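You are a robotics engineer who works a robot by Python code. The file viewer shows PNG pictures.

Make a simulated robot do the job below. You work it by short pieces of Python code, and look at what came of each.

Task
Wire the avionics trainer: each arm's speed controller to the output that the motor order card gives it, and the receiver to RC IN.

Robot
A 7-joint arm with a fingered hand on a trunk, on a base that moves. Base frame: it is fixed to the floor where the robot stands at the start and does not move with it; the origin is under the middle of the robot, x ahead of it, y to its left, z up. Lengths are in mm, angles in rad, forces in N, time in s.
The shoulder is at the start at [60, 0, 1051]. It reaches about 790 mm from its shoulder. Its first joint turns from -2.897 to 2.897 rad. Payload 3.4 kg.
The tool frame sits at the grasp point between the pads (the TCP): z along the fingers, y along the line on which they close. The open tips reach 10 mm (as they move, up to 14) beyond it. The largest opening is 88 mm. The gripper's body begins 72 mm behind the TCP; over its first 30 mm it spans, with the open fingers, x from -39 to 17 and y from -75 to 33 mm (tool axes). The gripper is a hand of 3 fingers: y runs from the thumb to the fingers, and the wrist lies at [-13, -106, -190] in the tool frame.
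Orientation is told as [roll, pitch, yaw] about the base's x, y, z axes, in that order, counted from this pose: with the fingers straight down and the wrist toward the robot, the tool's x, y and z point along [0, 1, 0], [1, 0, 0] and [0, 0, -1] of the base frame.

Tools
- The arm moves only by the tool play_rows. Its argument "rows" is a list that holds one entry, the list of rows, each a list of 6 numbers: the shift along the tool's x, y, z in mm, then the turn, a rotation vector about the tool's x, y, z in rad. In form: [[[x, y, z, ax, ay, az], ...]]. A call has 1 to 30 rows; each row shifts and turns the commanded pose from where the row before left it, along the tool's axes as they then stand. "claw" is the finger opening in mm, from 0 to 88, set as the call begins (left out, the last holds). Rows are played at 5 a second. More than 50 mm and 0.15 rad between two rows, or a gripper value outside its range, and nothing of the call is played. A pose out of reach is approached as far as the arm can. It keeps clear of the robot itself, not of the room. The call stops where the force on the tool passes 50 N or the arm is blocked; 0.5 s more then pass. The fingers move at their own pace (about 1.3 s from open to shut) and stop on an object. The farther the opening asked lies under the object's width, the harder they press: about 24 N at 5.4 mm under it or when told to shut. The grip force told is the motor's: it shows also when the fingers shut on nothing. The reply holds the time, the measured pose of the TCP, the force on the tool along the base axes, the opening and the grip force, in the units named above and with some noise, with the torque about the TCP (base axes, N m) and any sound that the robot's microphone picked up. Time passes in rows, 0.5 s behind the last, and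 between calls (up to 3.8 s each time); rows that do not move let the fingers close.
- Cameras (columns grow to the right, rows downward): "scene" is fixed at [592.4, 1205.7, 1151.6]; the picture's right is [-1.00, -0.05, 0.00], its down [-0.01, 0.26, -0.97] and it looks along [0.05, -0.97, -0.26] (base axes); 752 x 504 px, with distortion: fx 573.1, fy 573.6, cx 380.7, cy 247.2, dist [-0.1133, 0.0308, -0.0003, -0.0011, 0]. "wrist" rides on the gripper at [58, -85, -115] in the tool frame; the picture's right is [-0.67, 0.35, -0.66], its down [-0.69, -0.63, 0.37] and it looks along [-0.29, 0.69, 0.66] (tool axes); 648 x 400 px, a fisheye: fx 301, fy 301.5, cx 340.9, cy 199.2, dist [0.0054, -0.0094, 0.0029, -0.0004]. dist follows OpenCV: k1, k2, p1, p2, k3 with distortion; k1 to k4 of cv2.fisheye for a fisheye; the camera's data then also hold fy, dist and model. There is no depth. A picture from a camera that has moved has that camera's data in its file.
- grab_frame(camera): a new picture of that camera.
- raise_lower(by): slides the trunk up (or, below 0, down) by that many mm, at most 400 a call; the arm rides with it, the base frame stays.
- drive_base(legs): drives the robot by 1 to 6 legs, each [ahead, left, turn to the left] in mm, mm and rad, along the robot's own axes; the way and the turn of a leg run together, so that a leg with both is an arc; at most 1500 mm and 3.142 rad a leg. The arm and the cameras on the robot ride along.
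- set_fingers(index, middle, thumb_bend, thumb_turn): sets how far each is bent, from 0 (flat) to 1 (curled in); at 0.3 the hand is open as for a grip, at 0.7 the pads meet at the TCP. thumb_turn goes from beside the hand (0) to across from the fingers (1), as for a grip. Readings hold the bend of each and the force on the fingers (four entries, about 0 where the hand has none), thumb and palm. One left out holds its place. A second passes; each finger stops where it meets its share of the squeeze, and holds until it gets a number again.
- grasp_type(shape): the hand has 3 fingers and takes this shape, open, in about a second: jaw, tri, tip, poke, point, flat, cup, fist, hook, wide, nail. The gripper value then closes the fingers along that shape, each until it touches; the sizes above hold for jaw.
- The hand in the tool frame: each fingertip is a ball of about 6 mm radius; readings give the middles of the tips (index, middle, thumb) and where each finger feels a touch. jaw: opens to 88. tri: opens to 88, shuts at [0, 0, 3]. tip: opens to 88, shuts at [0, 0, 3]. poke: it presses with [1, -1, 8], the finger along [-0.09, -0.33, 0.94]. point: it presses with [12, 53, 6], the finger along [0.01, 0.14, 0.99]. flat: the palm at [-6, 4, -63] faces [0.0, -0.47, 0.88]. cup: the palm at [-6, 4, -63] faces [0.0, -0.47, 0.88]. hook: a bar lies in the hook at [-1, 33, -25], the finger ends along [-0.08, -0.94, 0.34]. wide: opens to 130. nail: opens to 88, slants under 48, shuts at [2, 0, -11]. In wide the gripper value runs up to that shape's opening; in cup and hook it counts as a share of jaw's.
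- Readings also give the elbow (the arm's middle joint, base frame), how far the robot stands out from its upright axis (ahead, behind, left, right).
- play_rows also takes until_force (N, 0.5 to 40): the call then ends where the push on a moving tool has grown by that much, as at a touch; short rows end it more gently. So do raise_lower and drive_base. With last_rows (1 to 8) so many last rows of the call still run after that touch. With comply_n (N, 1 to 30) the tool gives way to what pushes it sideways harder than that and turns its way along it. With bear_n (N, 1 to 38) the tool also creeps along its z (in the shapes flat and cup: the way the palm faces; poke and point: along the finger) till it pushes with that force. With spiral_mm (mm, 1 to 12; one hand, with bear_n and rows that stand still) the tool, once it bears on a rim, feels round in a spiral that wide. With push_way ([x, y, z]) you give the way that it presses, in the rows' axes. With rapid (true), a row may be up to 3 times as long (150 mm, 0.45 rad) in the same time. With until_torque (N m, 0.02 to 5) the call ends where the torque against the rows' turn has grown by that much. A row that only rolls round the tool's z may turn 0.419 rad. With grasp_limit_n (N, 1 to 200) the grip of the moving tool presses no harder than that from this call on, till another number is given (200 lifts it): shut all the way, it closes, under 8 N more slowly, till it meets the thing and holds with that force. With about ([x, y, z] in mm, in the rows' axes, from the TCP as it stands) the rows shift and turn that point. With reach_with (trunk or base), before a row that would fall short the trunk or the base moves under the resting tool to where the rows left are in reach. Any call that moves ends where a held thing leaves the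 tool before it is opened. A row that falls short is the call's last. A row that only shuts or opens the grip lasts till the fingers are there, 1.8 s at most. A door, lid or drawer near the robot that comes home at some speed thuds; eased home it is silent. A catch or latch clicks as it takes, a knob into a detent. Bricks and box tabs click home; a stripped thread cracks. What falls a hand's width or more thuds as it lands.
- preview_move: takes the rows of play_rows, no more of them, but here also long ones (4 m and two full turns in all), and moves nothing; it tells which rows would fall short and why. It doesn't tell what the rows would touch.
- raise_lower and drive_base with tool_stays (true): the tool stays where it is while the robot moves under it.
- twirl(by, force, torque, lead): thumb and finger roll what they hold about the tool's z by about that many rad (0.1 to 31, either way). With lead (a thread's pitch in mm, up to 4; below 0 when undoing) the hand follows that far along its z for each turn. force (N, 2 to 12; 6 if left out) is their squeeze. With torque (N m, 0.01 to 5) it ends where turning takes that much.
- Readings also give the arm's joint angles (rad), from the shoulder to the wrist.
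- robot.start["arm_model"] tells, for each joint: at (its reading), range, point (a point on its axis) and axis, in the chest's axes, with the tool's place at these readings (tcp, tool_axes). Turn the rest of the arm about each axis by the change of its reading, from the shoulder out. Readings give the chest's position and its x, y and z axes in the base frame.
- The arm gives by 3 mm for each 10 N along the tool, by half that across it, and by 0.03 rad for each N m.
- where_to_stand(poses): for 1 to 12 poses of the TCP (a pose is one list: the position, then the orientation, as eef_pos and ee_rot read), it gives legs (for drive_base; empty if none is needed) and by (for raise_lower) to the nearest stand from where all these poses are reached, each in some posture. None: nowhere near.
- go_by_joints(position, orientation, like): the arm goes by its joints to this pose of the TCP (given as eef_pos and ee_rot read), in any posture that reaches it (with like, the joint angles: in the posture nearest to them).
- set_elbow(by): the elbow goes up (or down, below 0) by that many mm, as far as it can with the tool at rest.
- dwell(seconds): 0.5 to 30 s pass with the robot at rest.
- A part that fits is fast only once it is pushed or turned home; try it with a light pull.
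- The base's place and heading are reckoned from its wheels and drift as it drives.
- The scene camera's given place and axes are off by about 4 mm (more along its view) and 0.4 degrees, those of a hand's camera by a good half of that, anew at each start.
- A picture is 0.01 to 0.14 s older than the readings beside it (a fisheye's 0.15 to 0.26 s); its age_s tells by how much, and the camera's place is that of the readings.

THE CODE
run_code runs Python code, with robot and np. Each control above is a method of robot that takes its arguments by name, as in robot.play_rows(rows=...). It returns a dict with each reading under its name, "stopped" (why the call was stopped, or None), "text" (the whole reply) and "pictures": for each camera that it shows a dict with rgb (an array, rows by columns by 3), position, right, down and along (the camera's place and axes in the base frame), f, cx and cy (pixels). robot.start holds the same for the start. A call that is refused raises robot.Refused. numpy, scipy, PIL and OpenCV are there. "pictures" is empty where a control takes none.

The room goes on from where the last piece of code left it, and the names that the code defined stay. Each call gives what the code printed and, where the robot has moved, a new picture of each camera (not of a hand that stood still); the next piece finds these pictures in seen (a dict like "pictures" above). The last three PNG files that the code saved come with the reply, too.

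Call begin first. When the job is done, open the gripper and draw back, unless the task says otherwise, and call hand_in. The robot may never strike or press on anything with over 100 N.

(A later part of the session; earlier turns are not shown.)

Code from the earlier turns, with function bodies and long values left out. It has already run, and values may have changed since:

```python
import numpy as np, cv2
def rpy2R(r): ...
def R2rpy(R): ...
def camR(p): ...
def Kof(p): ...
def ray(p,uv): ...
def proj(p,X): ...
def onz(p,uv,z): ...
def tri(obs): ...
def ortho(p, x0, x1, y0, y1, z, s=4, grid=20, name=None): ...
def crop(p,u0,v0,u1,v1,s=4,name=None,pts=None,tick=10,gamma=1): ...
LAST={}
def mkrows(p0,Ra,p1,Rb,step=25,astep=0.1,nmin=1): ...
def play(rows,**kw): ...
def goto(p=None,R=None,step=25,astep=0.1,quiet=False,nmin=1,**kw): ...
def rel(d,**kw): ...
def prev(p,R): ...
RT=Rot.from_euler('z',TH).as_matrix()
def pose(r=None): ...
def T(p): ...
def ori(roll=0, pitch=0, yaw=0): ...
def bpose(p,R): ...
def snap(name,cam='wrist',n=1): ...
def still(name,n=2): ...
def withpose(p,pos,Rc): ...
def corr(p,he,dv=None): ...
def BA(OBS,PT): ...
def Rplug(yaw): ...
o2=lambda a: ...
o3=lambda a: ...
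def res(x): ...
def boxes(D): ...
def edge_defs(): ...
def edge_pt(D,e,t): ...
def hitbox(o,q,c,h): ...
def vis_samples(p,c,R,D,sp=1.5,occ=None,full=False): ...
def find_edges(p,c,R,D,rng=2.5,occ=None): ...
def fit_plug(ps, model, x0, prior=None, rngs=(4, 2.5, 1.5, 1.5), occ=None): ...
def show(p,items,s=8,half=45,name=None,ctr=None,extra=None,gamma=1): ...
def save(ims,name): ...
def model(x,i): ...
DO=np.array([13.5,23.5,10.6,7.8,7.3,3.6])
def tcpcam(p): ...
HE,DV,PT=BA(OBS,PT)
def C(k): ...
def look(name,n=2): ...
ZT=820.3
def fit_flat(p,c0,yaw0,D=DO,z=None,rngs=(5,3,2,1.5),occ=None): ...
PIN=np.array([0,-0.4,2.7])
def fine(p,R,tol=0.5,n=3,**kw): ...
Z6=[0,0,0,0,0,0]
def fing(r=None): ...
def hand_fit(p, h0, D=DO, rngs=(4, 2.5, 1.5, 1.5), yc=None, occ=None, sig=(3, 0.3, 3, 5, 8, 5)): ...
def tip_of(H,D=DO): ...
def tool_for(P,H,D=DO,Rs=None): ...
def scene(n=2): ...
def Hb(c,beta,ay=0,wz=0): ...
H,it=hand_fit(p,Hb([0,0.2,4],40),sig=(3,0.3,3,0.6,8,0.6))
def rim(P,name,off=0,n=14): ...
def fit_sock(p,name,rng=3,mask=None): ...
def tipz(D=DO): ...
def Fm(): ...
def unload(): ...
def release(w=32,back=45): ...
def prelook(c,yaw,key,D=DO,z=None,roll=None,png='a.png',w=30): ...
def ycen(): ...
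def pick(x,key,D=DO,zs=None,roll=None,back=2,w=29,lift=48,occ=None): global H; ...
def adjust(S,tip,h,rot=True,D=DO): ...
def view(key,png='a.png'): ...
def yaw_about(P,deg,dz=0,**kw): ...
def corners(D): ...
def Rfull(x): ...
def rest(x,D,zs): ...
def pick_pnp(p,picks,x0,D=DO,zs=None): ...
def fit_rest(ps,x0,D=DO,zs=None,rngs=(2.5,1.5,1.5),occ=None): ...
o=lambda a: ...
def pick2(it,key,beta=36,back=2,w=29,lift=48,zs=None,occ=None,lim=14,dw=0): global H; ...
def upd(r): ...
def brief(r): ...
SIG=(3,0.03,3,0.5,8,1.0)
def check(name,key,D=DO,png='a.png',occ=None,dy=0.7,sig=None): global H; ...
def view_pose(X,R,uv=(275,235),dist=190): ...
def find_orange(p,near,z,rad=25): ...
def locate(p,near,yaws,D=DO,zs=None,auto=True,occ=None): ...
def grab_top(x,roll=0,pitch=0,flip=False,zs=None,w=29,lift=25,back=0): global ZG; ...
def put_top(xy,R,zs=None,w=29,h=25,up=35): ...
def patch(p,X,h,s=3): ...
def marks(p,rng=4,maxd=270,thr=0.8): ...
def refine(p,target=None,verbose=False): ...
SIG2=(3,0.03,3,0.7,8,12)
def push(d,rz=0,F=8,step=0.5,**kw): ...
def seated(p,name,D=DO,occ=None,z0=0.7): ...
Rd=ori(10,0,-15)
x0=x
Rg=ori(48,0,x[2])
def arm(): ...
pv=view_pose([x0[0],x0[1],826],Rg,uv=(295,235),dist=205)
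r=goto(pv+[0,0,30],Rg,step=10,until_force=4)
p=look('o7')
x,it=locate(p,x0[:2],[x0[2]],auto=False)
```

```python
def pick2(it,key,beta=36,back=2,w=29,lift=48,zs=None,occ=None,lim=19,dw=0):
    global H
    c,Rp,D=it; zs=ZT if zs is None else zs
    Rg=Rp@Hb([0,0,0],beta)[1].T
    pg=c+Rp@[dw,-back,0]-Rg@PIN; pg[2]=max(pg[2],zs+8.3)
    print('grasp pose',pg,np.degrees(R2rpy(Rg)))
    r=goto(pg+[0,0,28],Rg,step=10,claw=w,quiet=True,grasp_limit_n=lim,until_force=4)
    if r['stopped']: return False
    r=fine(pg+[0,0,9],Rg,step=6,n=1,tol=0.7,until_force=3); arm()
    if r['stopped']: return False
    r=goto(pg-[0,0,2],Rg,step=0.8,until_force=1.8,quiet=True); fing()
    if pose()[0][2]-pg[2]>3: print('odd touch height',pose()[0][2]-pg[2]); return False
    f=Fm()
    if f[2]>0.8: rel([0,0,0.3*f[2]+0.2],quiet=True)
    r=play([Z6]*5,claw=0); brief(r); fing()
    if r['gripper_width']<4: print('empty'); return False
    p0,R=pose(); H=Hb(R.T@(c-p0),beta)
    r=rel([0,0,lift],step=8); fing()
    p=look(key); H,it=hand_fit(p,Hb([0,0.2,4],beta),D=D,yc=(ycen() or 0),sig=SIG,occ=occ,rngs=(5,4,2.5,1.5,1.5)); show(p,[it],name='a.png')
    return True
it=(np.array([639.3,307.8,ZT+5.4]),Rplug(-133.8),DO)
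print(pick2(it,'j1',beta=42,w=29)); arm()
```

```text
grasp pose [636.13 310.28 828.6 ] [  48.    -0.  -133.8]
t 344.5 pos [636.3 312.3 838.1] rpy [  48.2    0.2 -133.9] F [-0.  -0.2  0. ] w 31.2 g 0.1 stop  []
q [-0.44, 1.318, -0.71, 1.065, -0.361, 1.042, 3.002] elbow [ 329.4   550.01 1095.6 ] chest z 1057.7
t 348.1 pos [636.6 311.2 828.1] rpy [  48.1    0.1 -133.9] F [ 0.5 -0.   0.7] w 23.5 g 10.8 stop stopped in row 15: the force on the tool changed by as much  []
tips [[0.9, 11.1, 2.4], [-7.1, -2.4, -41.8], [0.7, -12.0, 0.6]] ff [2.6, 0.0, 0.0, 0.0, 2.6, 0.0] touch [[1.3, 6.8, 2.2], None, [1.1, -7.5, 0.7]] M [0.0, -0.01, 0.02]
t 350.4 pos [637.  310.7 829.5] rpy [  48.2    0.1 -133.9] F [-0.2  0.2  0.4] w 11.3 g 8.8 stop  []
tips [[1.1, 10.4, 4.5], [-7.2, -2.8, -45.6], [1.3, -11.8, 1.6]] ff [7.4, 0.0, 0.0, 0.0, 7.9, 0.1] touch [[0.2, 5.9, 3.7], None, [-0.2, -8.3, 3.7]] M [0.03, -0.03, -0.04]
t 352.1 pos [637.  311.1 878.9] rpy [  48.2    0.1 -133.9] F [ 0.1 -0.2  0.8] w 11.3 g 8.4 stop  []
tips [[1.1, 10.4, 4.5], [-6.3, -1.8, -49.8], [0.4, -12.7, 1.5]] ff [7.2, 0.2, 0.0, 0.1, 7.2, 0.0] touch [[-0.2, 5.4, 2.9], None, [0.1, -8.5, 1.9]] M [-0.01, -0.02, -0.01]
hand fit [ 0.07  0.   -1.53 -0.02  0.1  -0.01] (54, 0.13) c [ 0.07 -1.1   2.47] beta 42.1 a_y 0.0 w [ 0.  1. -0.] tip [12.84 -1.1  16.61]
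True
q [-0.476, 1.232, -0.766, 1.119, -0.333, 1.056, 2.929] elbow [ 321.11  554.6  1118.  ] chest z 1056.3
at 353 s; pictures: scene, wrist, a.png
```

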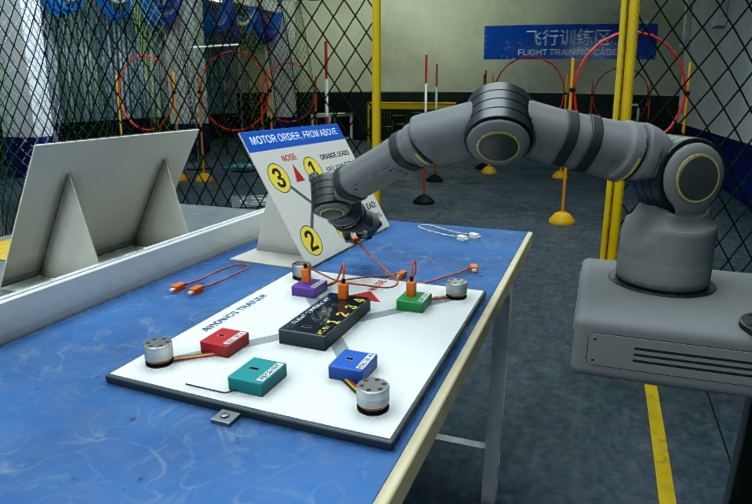

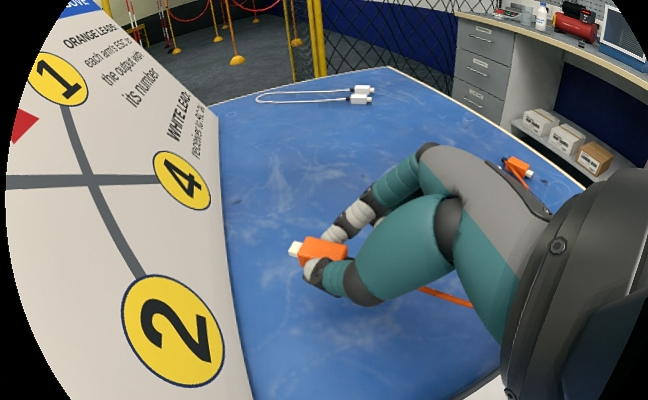

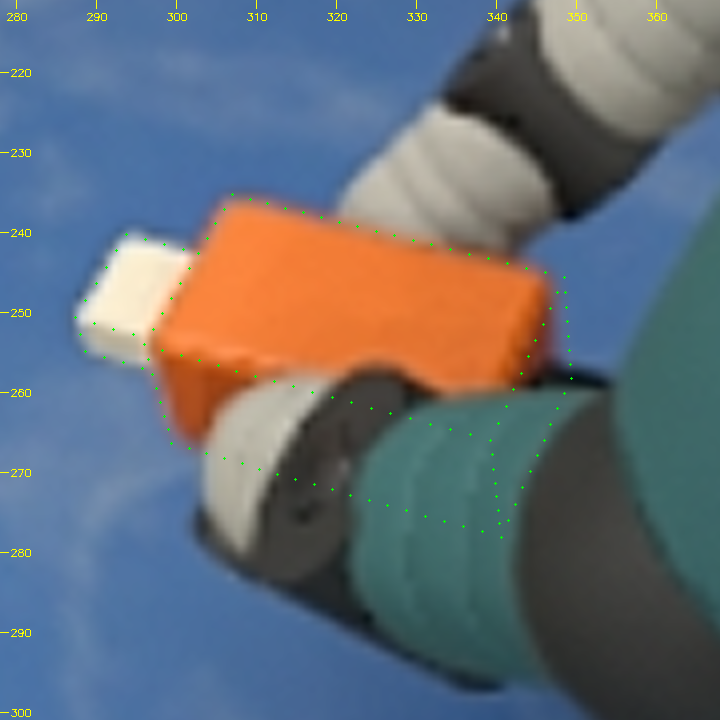

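```python
r=goto([620,340,950],ori(40,0,-125),step=15,astep=0.08)
r=goto([590,400,975],ori(20,0,-55),step=15,astep=0.08); arm()
r=goto([570,500,980],ori(-10,0,-10),step=15,astep=0.08); arm()
pt_,Rt=tool_for(PT['s3']+[0,0,22],H)
r=goto(pt_+[0,0,65],Rt,step=15,astep=0.08); arm()
r=goto(pt_+[0,0,25],Rt,step=8)
r=goto(pt_,Rt,step=8,until_force=4); fing()
S,tip=check('s3','j2',dy=-0.1)
```

```text
t 354.4 pos [621.8 337.6 948.7] rpy [  39.5   -0.3 -125.3] F [ 0.1  0.3 -0.1] w 11.3 g 8.5 stop  []
t 358.3 pos [587.5 400.1 975.6] rpy [ 20.4  -0.3 -54.6] F [-0.6  0.2  0.2] w 11.4 g 8.2 stop  []
q [-0.372, 0.302, -0.466, 1.901, -0.536, 0.356, 1.477] elbow [ 189.27  486.57 1295.5 ] chest z 1056.3
t 361.4 pos [572.9 501.8 980.4] rpy [-10.1   0.2  -9.9] F [ 0.1 -0.3 -0.2] w 11.4 g 8.3 stop  []
q [-0.379, 0.3, -0.195, 1.801, -0.586, 0.557, 0.738] elbow [ 188.46  497.96 1296.2 ] chest z 1056.3
t 363.7 pos [541.7 610.8 961.6] rpy [-42.2  -0.1  -1.3] F [-0.8 -0.2 -0.5] w 11.4 g 8.4 stop  []
q [-0.81, 0.565, -0.192, 1.613, -0.998, 1.045, 0.977] elbow [ 208.6   580.01 1260.7 ] chest z 1056.3
t 365.3 pos [545.2 613.6 924.2] rpy [-41.8   0.   -0.8] F [-0.2 -0.5  0.1] w 11.2 g 8.8 stop  []
t 367.0 pos [541.9 612.1 897.4] rpy [-42.3  -0.2  -0.8] F [ 0.8 -0.5 -0.1] w 11.2 g 8.6 stop  []
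tips [[1.1, 10.4, 4.5], [-6.3, -1.8, -49.8], [-0.1, -12.6, 1.9]] ff [6.8, 0.1, 0.1, 0.0, 6.8, 0.0] touch [[0.5, 6.4, 3.2], None, [0.1, -7.9, 2.9]] M [-0.02, 0.0, -0.02]
refine marks 6 d [ 0.59  0.4  -0.14] [-0.04  0.04 -0.02]
hand fit [ 0.79  0.   -0.13 -0.05  4.05  1.26] (54, 0.27) c [ 0.98 -1.27  2.11] beta 46.1 a_y 0.9 w [-0.02  1.   -0.  ] tip [14.72 -0.97 15.31]
yc -1.28 TIP-SOCKET [-0.93  2.25 21.23] rot err [ 3.69 -1.01 -0.88]
at 368 s; pictures: scene, wrist, a.png
```

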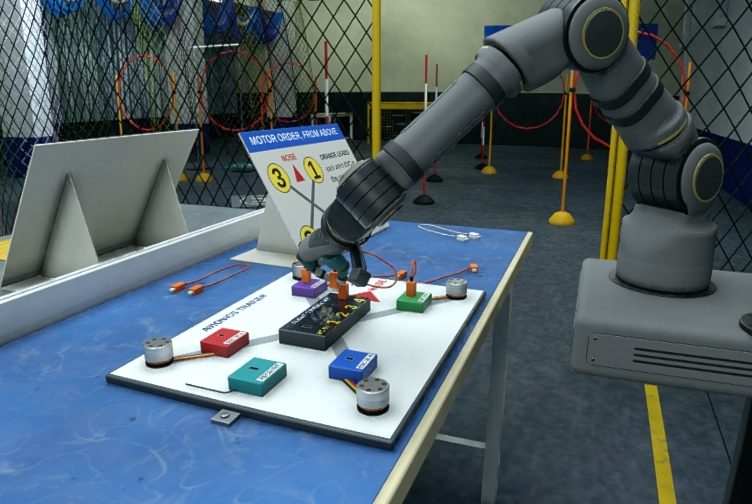

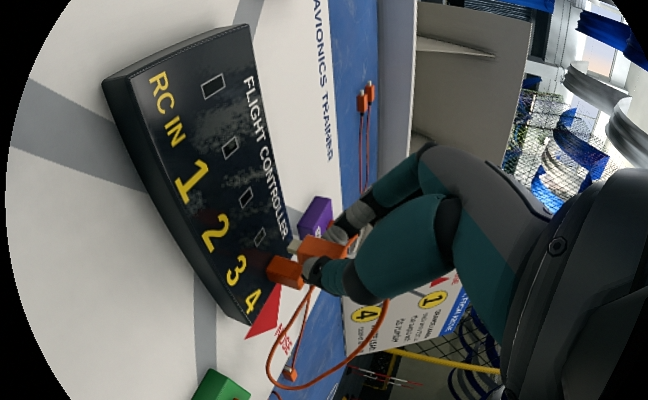

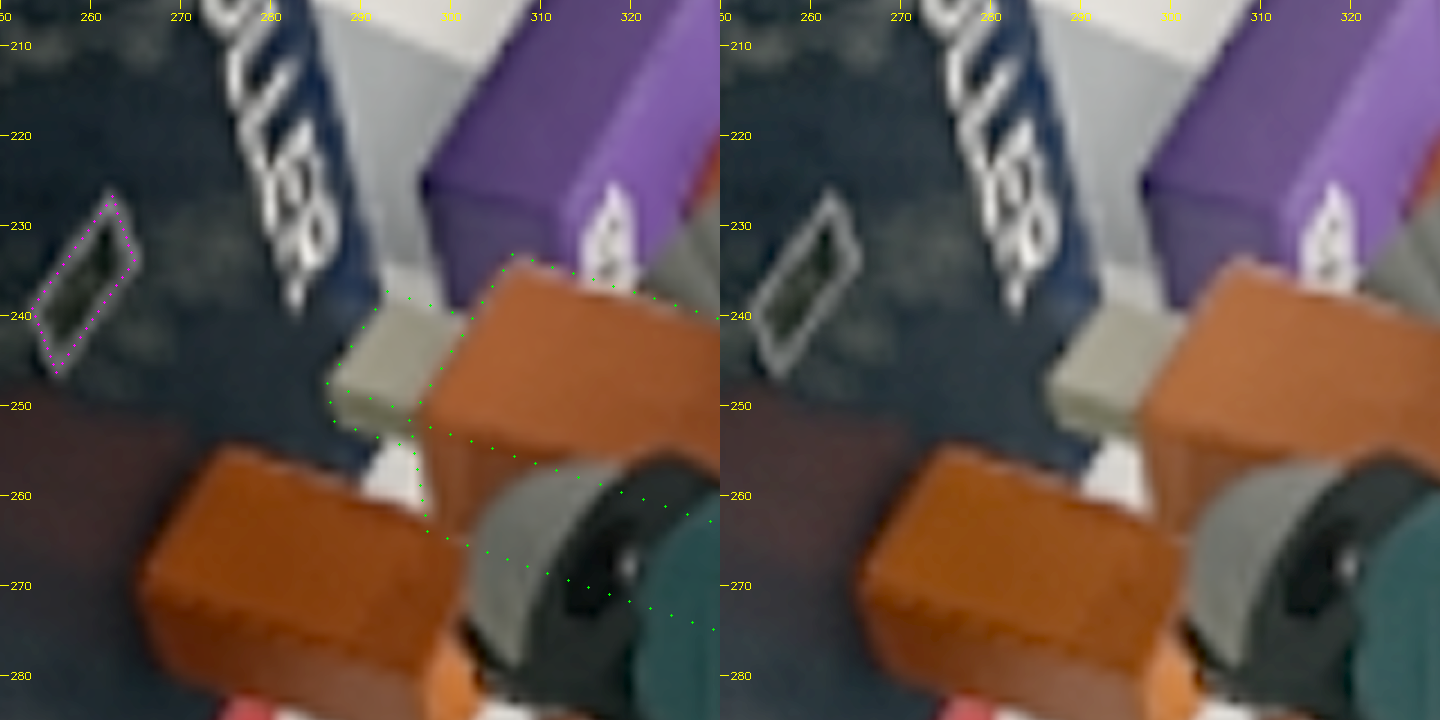

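```python
adjust(S,tip,4)
S,tip=check('s3','j3',dy=-0.1,png='a.png')
adjust(S,tip,1.5)
S,tip=check('s3','j4',dy=-0.1,png='b.png',sig=SIG2); fing()
```

```text
t 369.9 pos [544.5 612.6 878.3] rpy [-46.1   1.   -0. ] F [ 0.4 -0.3 -1.3] w 10.8 g 8.0 stop  []
refine marks 6 d [-0.49 -0.61  0.98] [-0.11  0.04 -0.04]
hand fit [-0.56  0.    0.38 -0.03 -3.93  0.16] (52, 0.24) c [ 0.29 -1.07  2.76] beta 42.2 a_y 0.1 w [-0.  1. -0.] tip [13.08 -1.03 16.87]
yc -1.08 TIP-SOCKET [ 0.16 -1.86  3.47] rot err [-3.9   0.97  0.69]
t 372.3 pos [543.6 612.7 876.7] rpy [-42.3   0.3  -0.6] F [ 0.3 -0.  -0.4] w 10.7 g 8.4 stop  []
refine marks 6 d [-0.41 -0.92  0.8 ] [-0.19  0.05 -0.02]
hand fit [0.39 0.   0.12 0.04 3.96 1.76] (57, 0.18) c [ 0.42 -0.7   3.39] beta 46.2 a_y 1.2 w [-0.03  1.    0.  ] tip [14.16 -0.3  16.58]
yc -0.7 TIP-SOCKET [0.29 0.41 0.91] rot err [ 3.68 -0.82 -1.09]
tips [[0.1, 10.8, 2.7], [-6.3, -1.8, -49.8], [0.9, -12.3, 2.2]] ff [6.8, 0.1, 0.0, 0.1, 7.3, 0.0] touch [[1.2, 6.1, 3.2], None, [1.3, -7.2, 2.0]] M [-0.01, 0.01, 0.02]
at 373 s; pictures: scene, wrist, a.png, b.png
```

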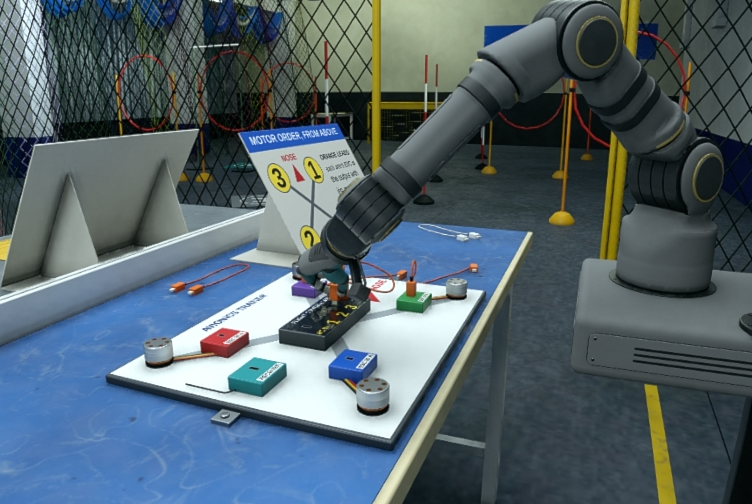

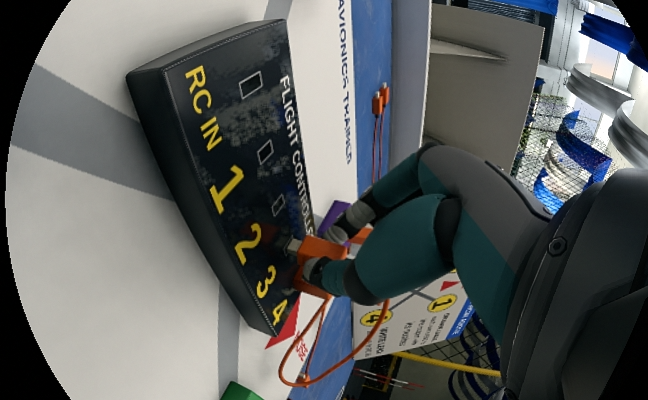

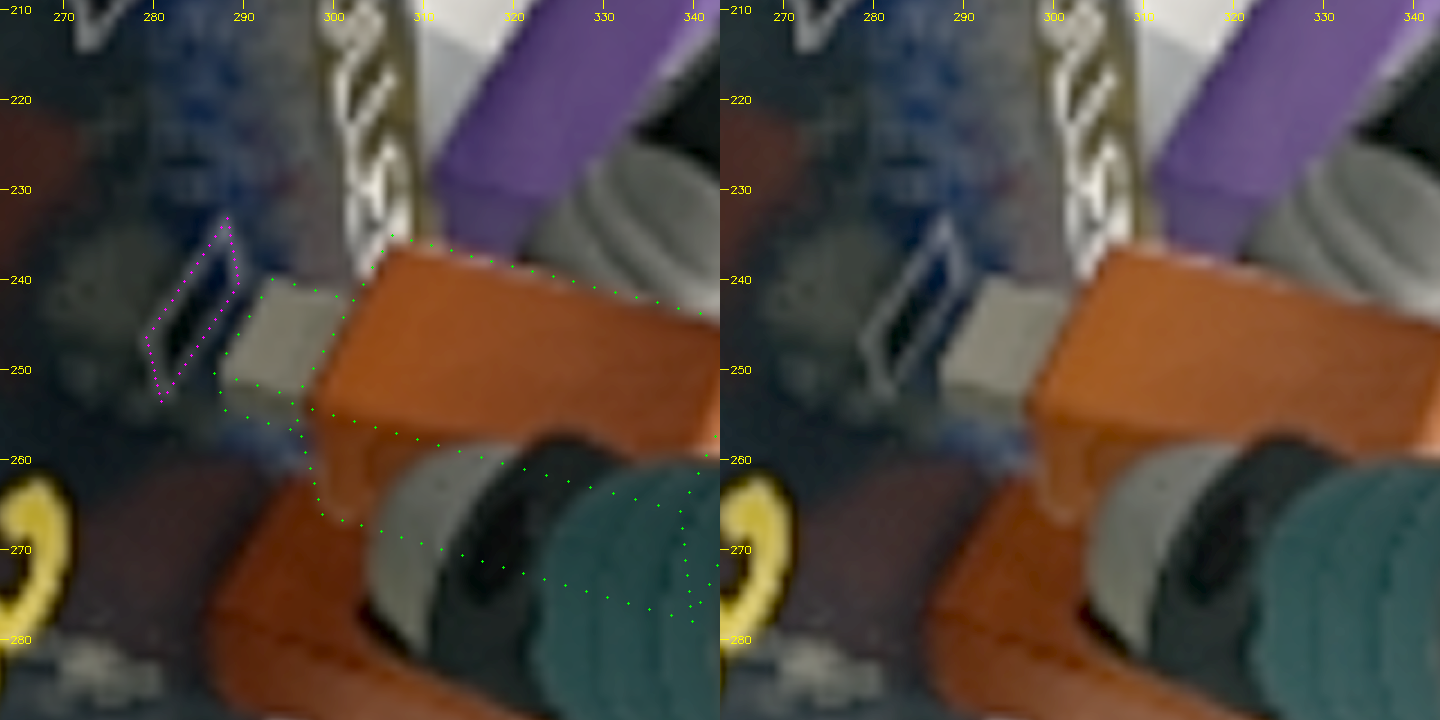

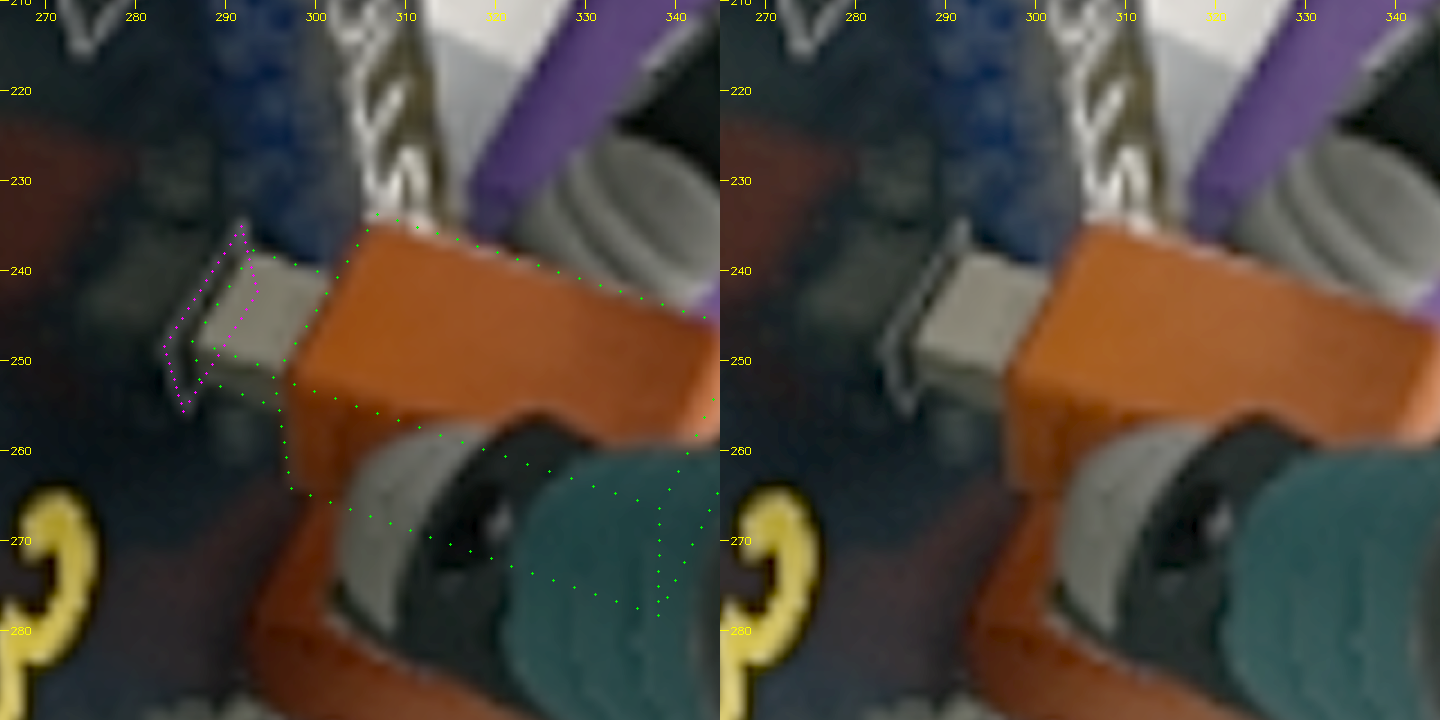

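```python
r=rel([-0.2,-0.3,0],quiet=True)
push([0,0,-7],F=2.5)
S,tip=check('s3','j5',dy=-0.1,png='a.png',sig=SIG2)
```

```text
t 376.2 pos [543.5 610.9 873.6] rpy [-42.3   0.3  -0.6] F [0.9 1.1 2.1] w 10.5 g 18.2 stop stopped in row 10: the force on the tool changed by as much  []
tips [[1.2, 9.6, 4.0], [-6.3, -1.8, -49.8], [0.2, -10.5, 1.9]] ff [16.2, 0.0, 0.0, 0.0, 15.8, 0.0] touch [[1.2, 7.6, 2.8], None, [-0.4, -6.9, 2.2]] M [0.0, -0.04, 0.01]
refine marks 6 d [-1.36  0.04 -0.18] [-0.21  0.09 -0.02]
hand fit [ 1.15  0.   -1.88  0.02 -6.6  -2.41] (52, 0.17) c [0.94 0.23 2.76] beta 39.5 a_y -1.6 w [0.04 1.   0.  ] tip [13.06 -0.32 17.45]
yc 0.22 TIP-SOCKET [ 0.98 -1.3  -1.07] rot err [-2.91  2.1   1.96]
at 378 s; pictures: scene, wrist, a.png
```

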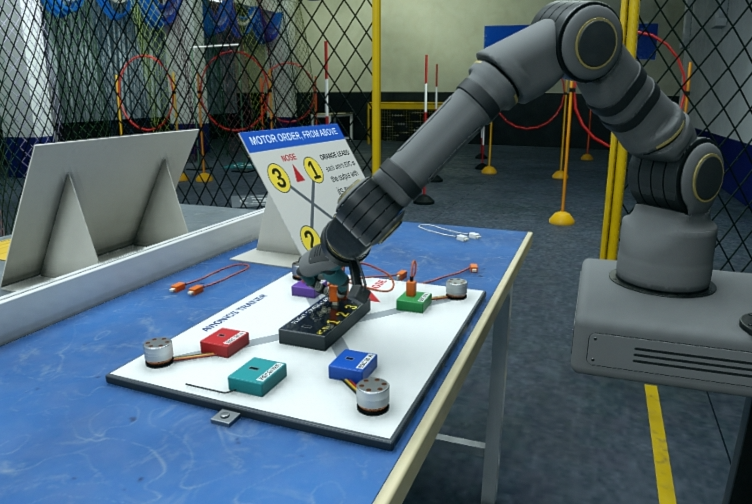

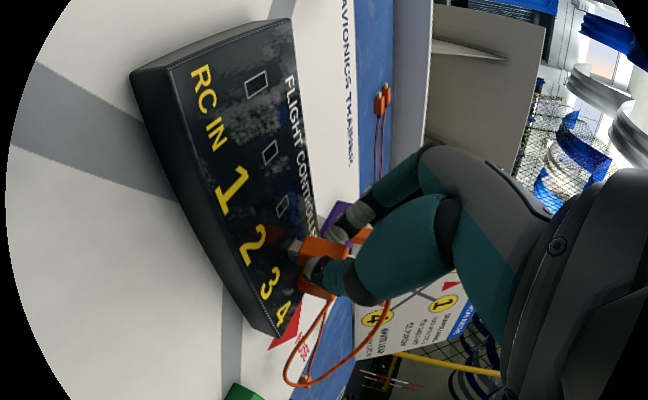

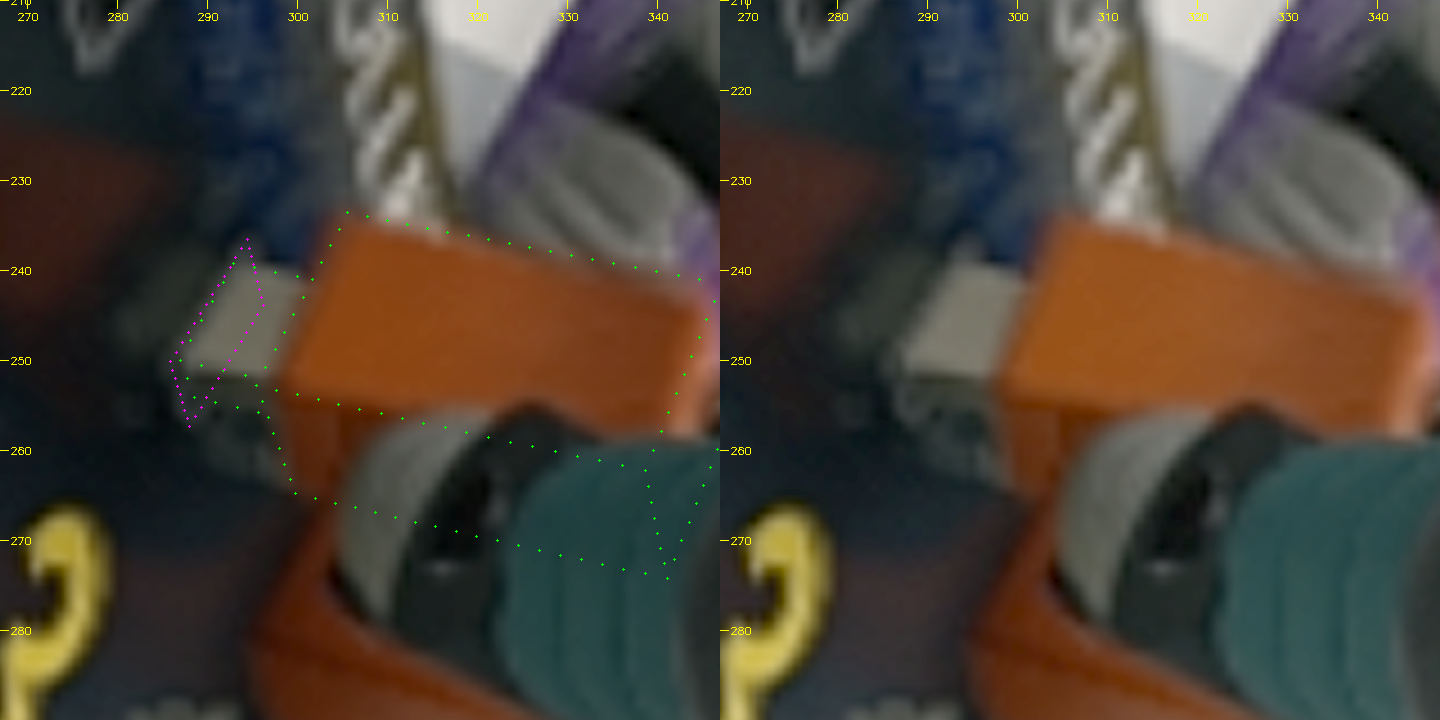

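```python
push([-1.0,-0.3,-2],rz=5)
S,tip=check('s3','j6',dy=-0.1,png='a.png',sig=SIG2); print(Fm())
push([0,0,-8],F=8)
S,tip=check('s3','j7',dy=-0.1,png='b.png',sig=SIG2); print(Fm())
```

```text
t 379.4 pos [542.  610.8 873.4] rpy [-42.3  -3.2  -4.3] F [-0.9  0.5  4.4] w 10.8 g 19.1 stop  []
tips [[0.3, 9.8, 2.9], [-6.3, -1.8, -49.8], [1.1, -10.3, 1.1]] ff [16.6, 0.1, 0.1, 0.2, 17.5, 0.1] touch [[1.1, 6.8, 3.8], None, [1.2, -6.7, 1.6]] M [0.01, 0.03, -0.02]
refine marks 6 d [0.09 0.43 0.84] [-0.04  0.11 -0.04]
hand fit [-0.91  0.   -0.44  0.   -0.06  3.51] (49, 0.22) c [ 0.51 -0.47  1.36] beta 39.4 a_y 2.2 w [-0.06  1.    0.  ] tip [12.59  0.27 16.07]
yc -0.48 TIP-SOCKET [ 0.71 -0.99 -0.78] rot err [-2.86 -5.28 -6.23]
[-0.84  0.61  3.66]
t 384.0 pos [542.2 611.5 873.4] rpy [-42.1  -3.2  -4.4] F [-1.   1.2  6.6] w 10.5 g 19.4 stop stopped in row 13: the force on the tool changed by as much  []
tips [[0.3, 9.8, 2.9], [-6.3, -1.8, -49.8], [1.1, -10.3, 1.1]] ff [16.3, 0.1, 0.2, 0.1, 17.9, 0.0] touch [[0.5, 7.4, 2.8], None, [0.9, -7.1, 2.2]] M [-0.01, -0.01, 0.05]
refine marks 6 d [-0.04  0.38  0.64] [-0.12  0.05  0.05]
hand fit [-0.04  0.   -0.09 -0.01 -1.63  3.16] (54, 0.26) c [ 0.39 -0.37  1.41] beta 37.7 a_y 2.0 w [-0.06  1.   -0.  ] tip [12.05  0.28 16.47]
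yc -0.38 TIP-SOCKET [ 0.82 -0.98 -0.91] rot err [-4.56 -4.92 -6.02]
[-1.66  0.72  5.15]
at 386 s; pictures: scene, wrist, a.png, b.png
```

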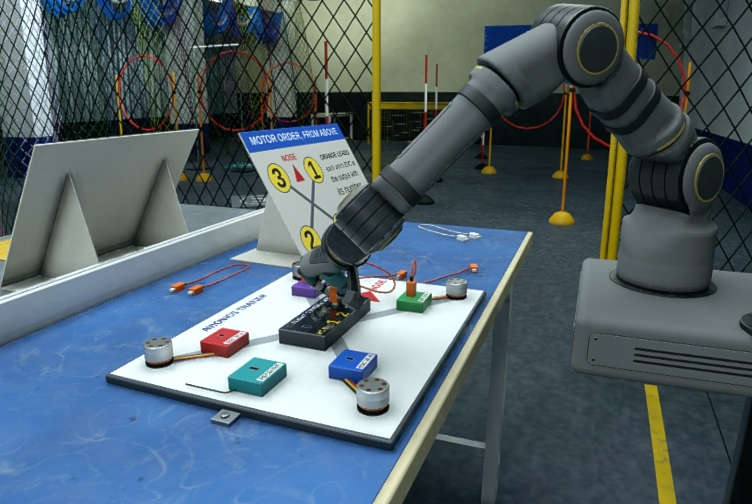

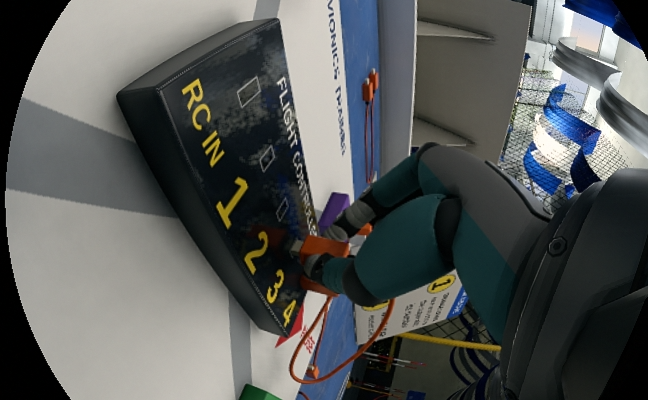

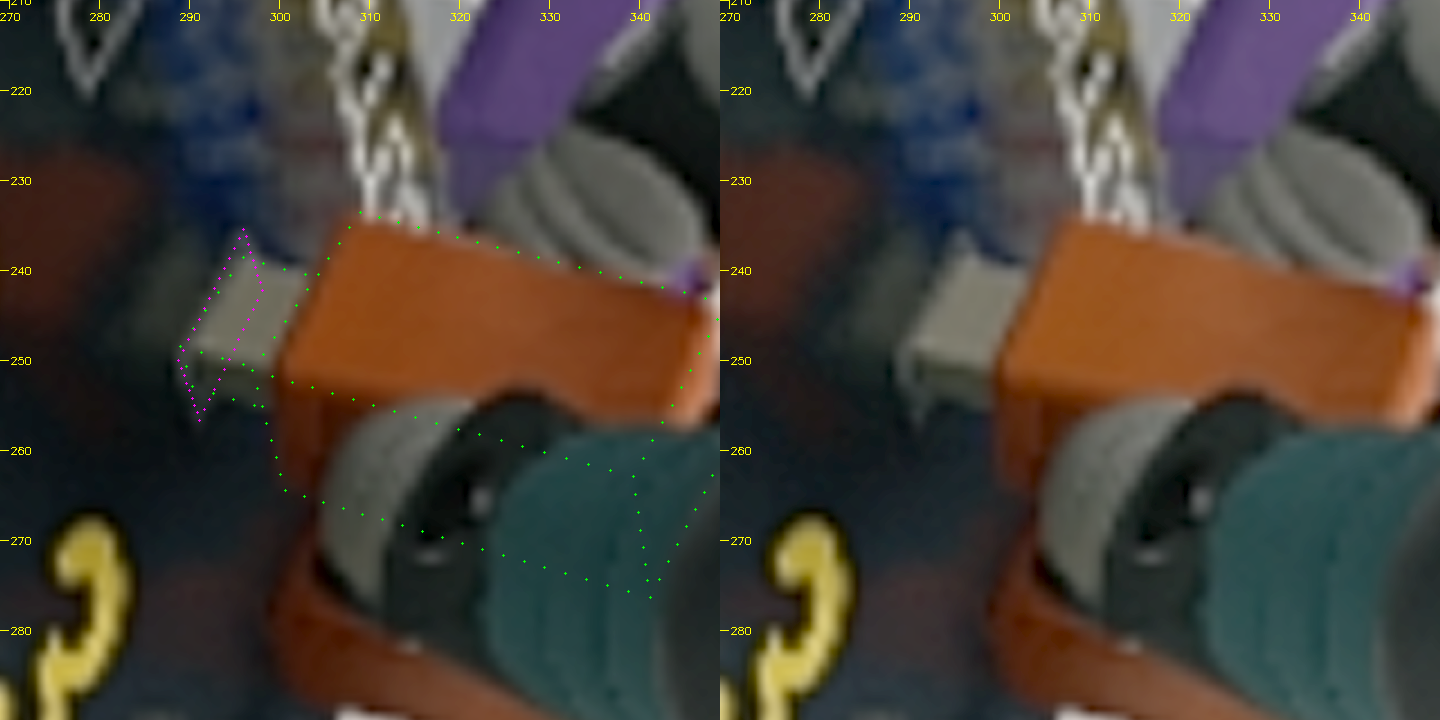

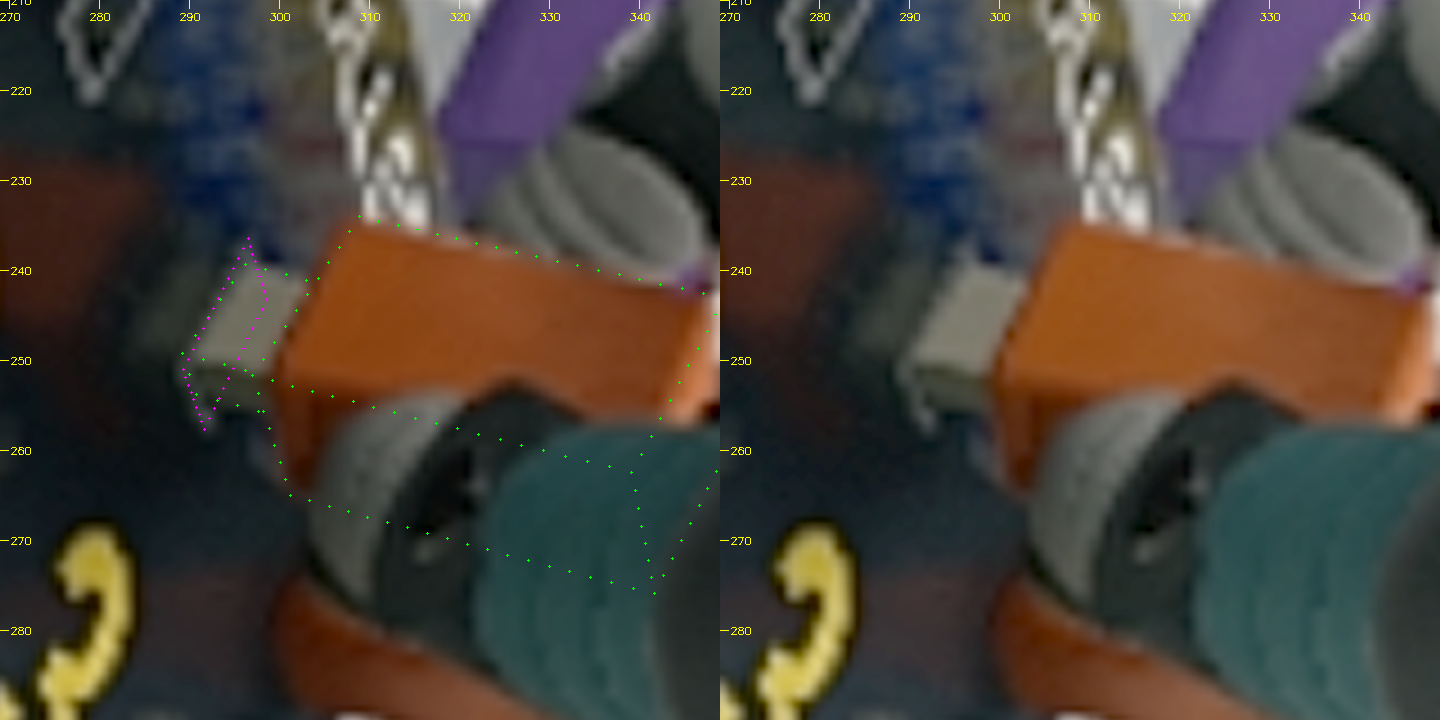

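```python
r=rel([0,0,5],nmin=3)
push([0.5,0,0.5],rz=-5)
S,tip=check('s3','j8',dy=-0.1,png='a.png',sig=SIG2); fing(); print(Fm())
```

```text
t 386.7 pos [542.5 610.6 878.1] rpy [-42.1  -3.1  -4.5] F [ 0.5 -0.8 -0.7] w 10.6 g 9.3 stop  []
t 388.3 pos [542.3 610.2 878. ] rpy [-42.1   0.   -0.5] F [-0.5  0.2  0.3] w 11.0 g 8.6 stop  []
tips [[0.8, 8.2, 3.5], [-6.3, -1.8, -49.8], [3.0, -12.1, 2.4]] ff [7.3, 0.1, 0.0, 0.0, 7.3, 0.0] touch [[1.1, 6.0, 2.8], None, [2.6, -8.2, 1.1]] M [0.02, 0.02, 0.02]
refine marks 6 d [ 0.36 -0.31  0.58] [-0.13  0.07  0.02]
hand fit [-0.02  0.    2.28 -0.05  9.12  6.44] (50, 0.22) c [ 0.8  -1.    2.84] beta 46.7 a_y 4.4 w [-0.11  0.99  0.01] tip [14.62  0.45 15.87]
yc -1.0 TIP-SOCKET [ 0.32 -0.36  1.49] rot err [ 4.51 -3.76 -4.63]
tips [[0.8, 8.2, 3.5], [-6.3, -1.8, -49.8], [2.6, -11.9, 2.4]] ff [7.4, 0.0, 0.0, 0.0, 7.4, 0.0] touch [[1.5, 5.9, 3.1], None, [0.9, -7.9, 1.5]] M [0.0, -0.04, -0.01]
[ 0.11  0.08 -0.33]
at 390 s; pictures: scene, wrist, a.png
```

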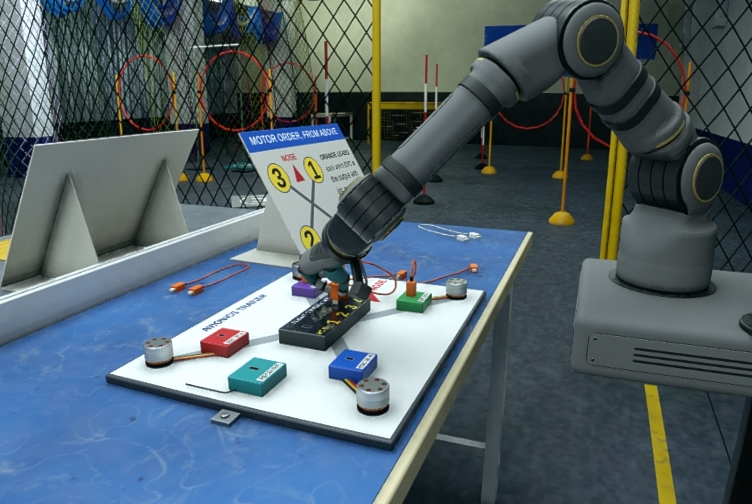

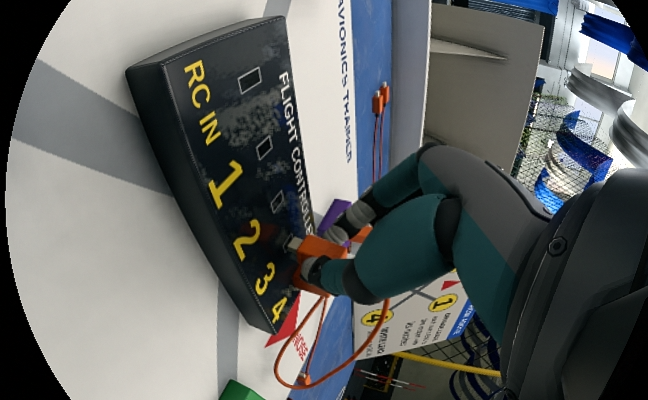

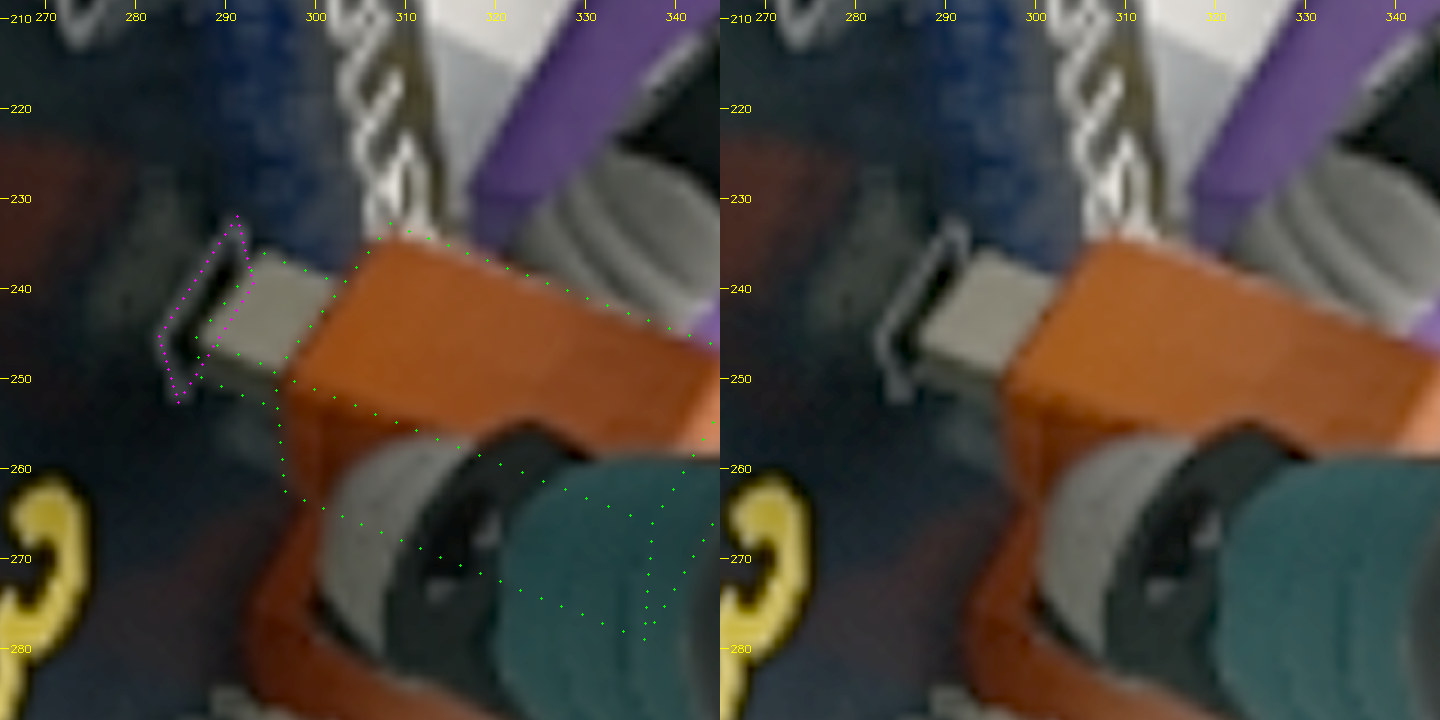

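```python
push([0,0,-9],F=4,step=0.4)
S,tip=check('s3','j9',dy=-0.1,png='a.png',sig=SIG2); print(Fm())
```

```text
t 394.6 pos [541.9 609.6 873.6] rpy [-42.2   0.4  -0.6] F [-0.   0.1  1.5] w 10.8 g 19.4 stop stopped in row 16: the force on the tool changed by as much  []
tips [[0.8, 8.2, 3.5], [-6.3, -1.8, -49.8], [-0.7, -11.8, 2.4]] ff [17.5, 0.0, 0.0, 0.0, 17.2, 0.1] touch [[0.4, 6.5, 3.0], None, [0.6, -7.2, 2.5]] M [-0.01, 0.0, 0.03]
refine marks 6 d [ 0.22  1.09 -0.08] [-0.11  0.07  0.  ]
hand fit [-0.35  0.   -1.41 -0.07 -5.1   6.21] (53, 0.21) c [-0.03 -0.3   2.38] beta 41.4 a_y 4.4 w [-0.11  0.99 -0.01] tip [12.54  1.15 16.62]
yc -0.3 TIP-SOCKET [ 0.9  -2.07 -1.52] rot err [-0.81 -3.97 -4.05]
[ 0.7  -0.01  2.53]
at 396 s; pictures: scene, wrist, a.png
```

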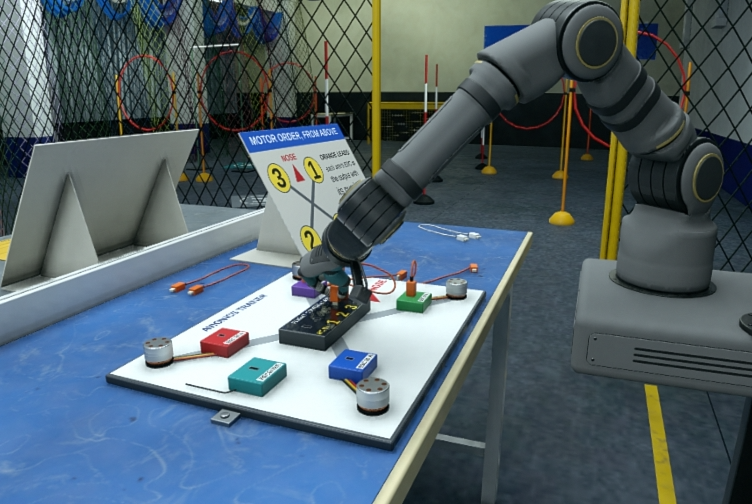

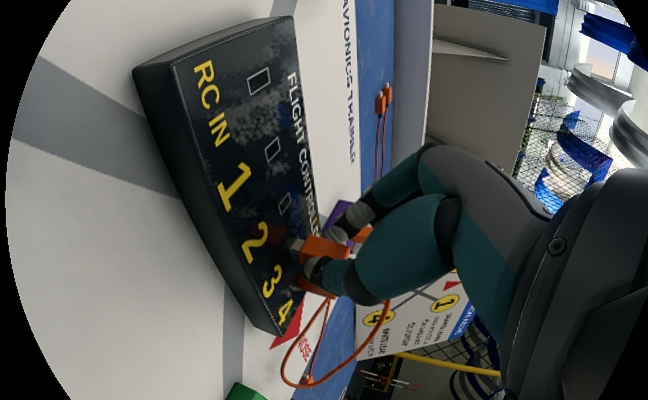

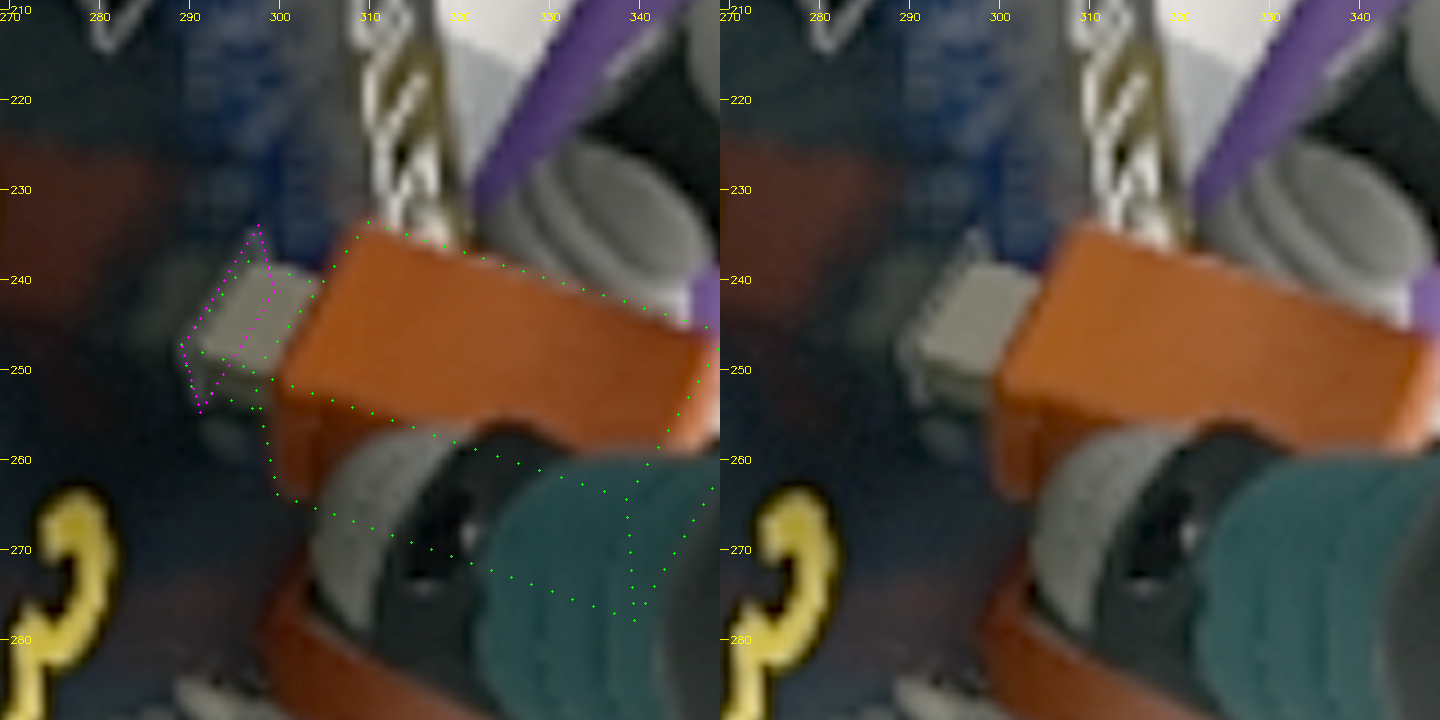

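```python
push([0.5,0,-1],rz=-3.5)
push([0,0,-9],F=8)
S,tip=check('s3','j10',dy=-0.1,png='a.png',sig=SIG2); print(Fm())
```

```text
t 397.6 pos [544.3 610.  874.4] rpy [-42.1   2.4   2. ] F [-0.3 -1.1  1.8] w 11.6 g 12.4 stop  []
tips [[1.8, 10.1, 2.7], [-6.3, -1.8, -49.8], [1.3, -11.2, 1.9]] ff [9.3, 0.0, 0.0, 0.0, 9.4, 0.0] touch [[2.0, 7.0, 2.9], None, [0.8, -7.3, 2.6]] M [0.01, 0.01, 0.04]
t 400.8 pos [543.8 611.4 872.2] rpy [-42.1   2.4   2. ] F [ 0.6 -0.5  3.8] w 10.3 g 18.9 stop stopped in row 13: the force on the tool changed by as much  []
tips [[-0.2, 9.4, 2.6], [-6.3, -1.8, -49.8], [-0.7, -9.7, 2.4]] ff [16.6, 0.0, 0.0, 0.0, 17.2, 0.0] touch [[0.2, 6.9, 2.4], None, [-0.3, -7.1, 1.4]] M [0.03, 0.03, -0.01]
refine marks 6 d [ 0.6  -0.23  0.31] [-0.1   0.01  0.06]
hand fit [-0.18  0.   -1.58 -0.05 -1.65  5.91] (53, 0.23) c [-0.24 -0.25  0.87] beta 39.6 a_y 3.9 w [-0.1   0.99 -0.  ] tip [11.88  1.04 15.51]
yc -0.25 TIP-SOCKET [ 0.87 -1.71 -1.69] rot err [-2.51 -1.58 -1.42]
[0.06 0.03 5.2 ]
at 402 s; pictures: scene, wrist, a.png
```

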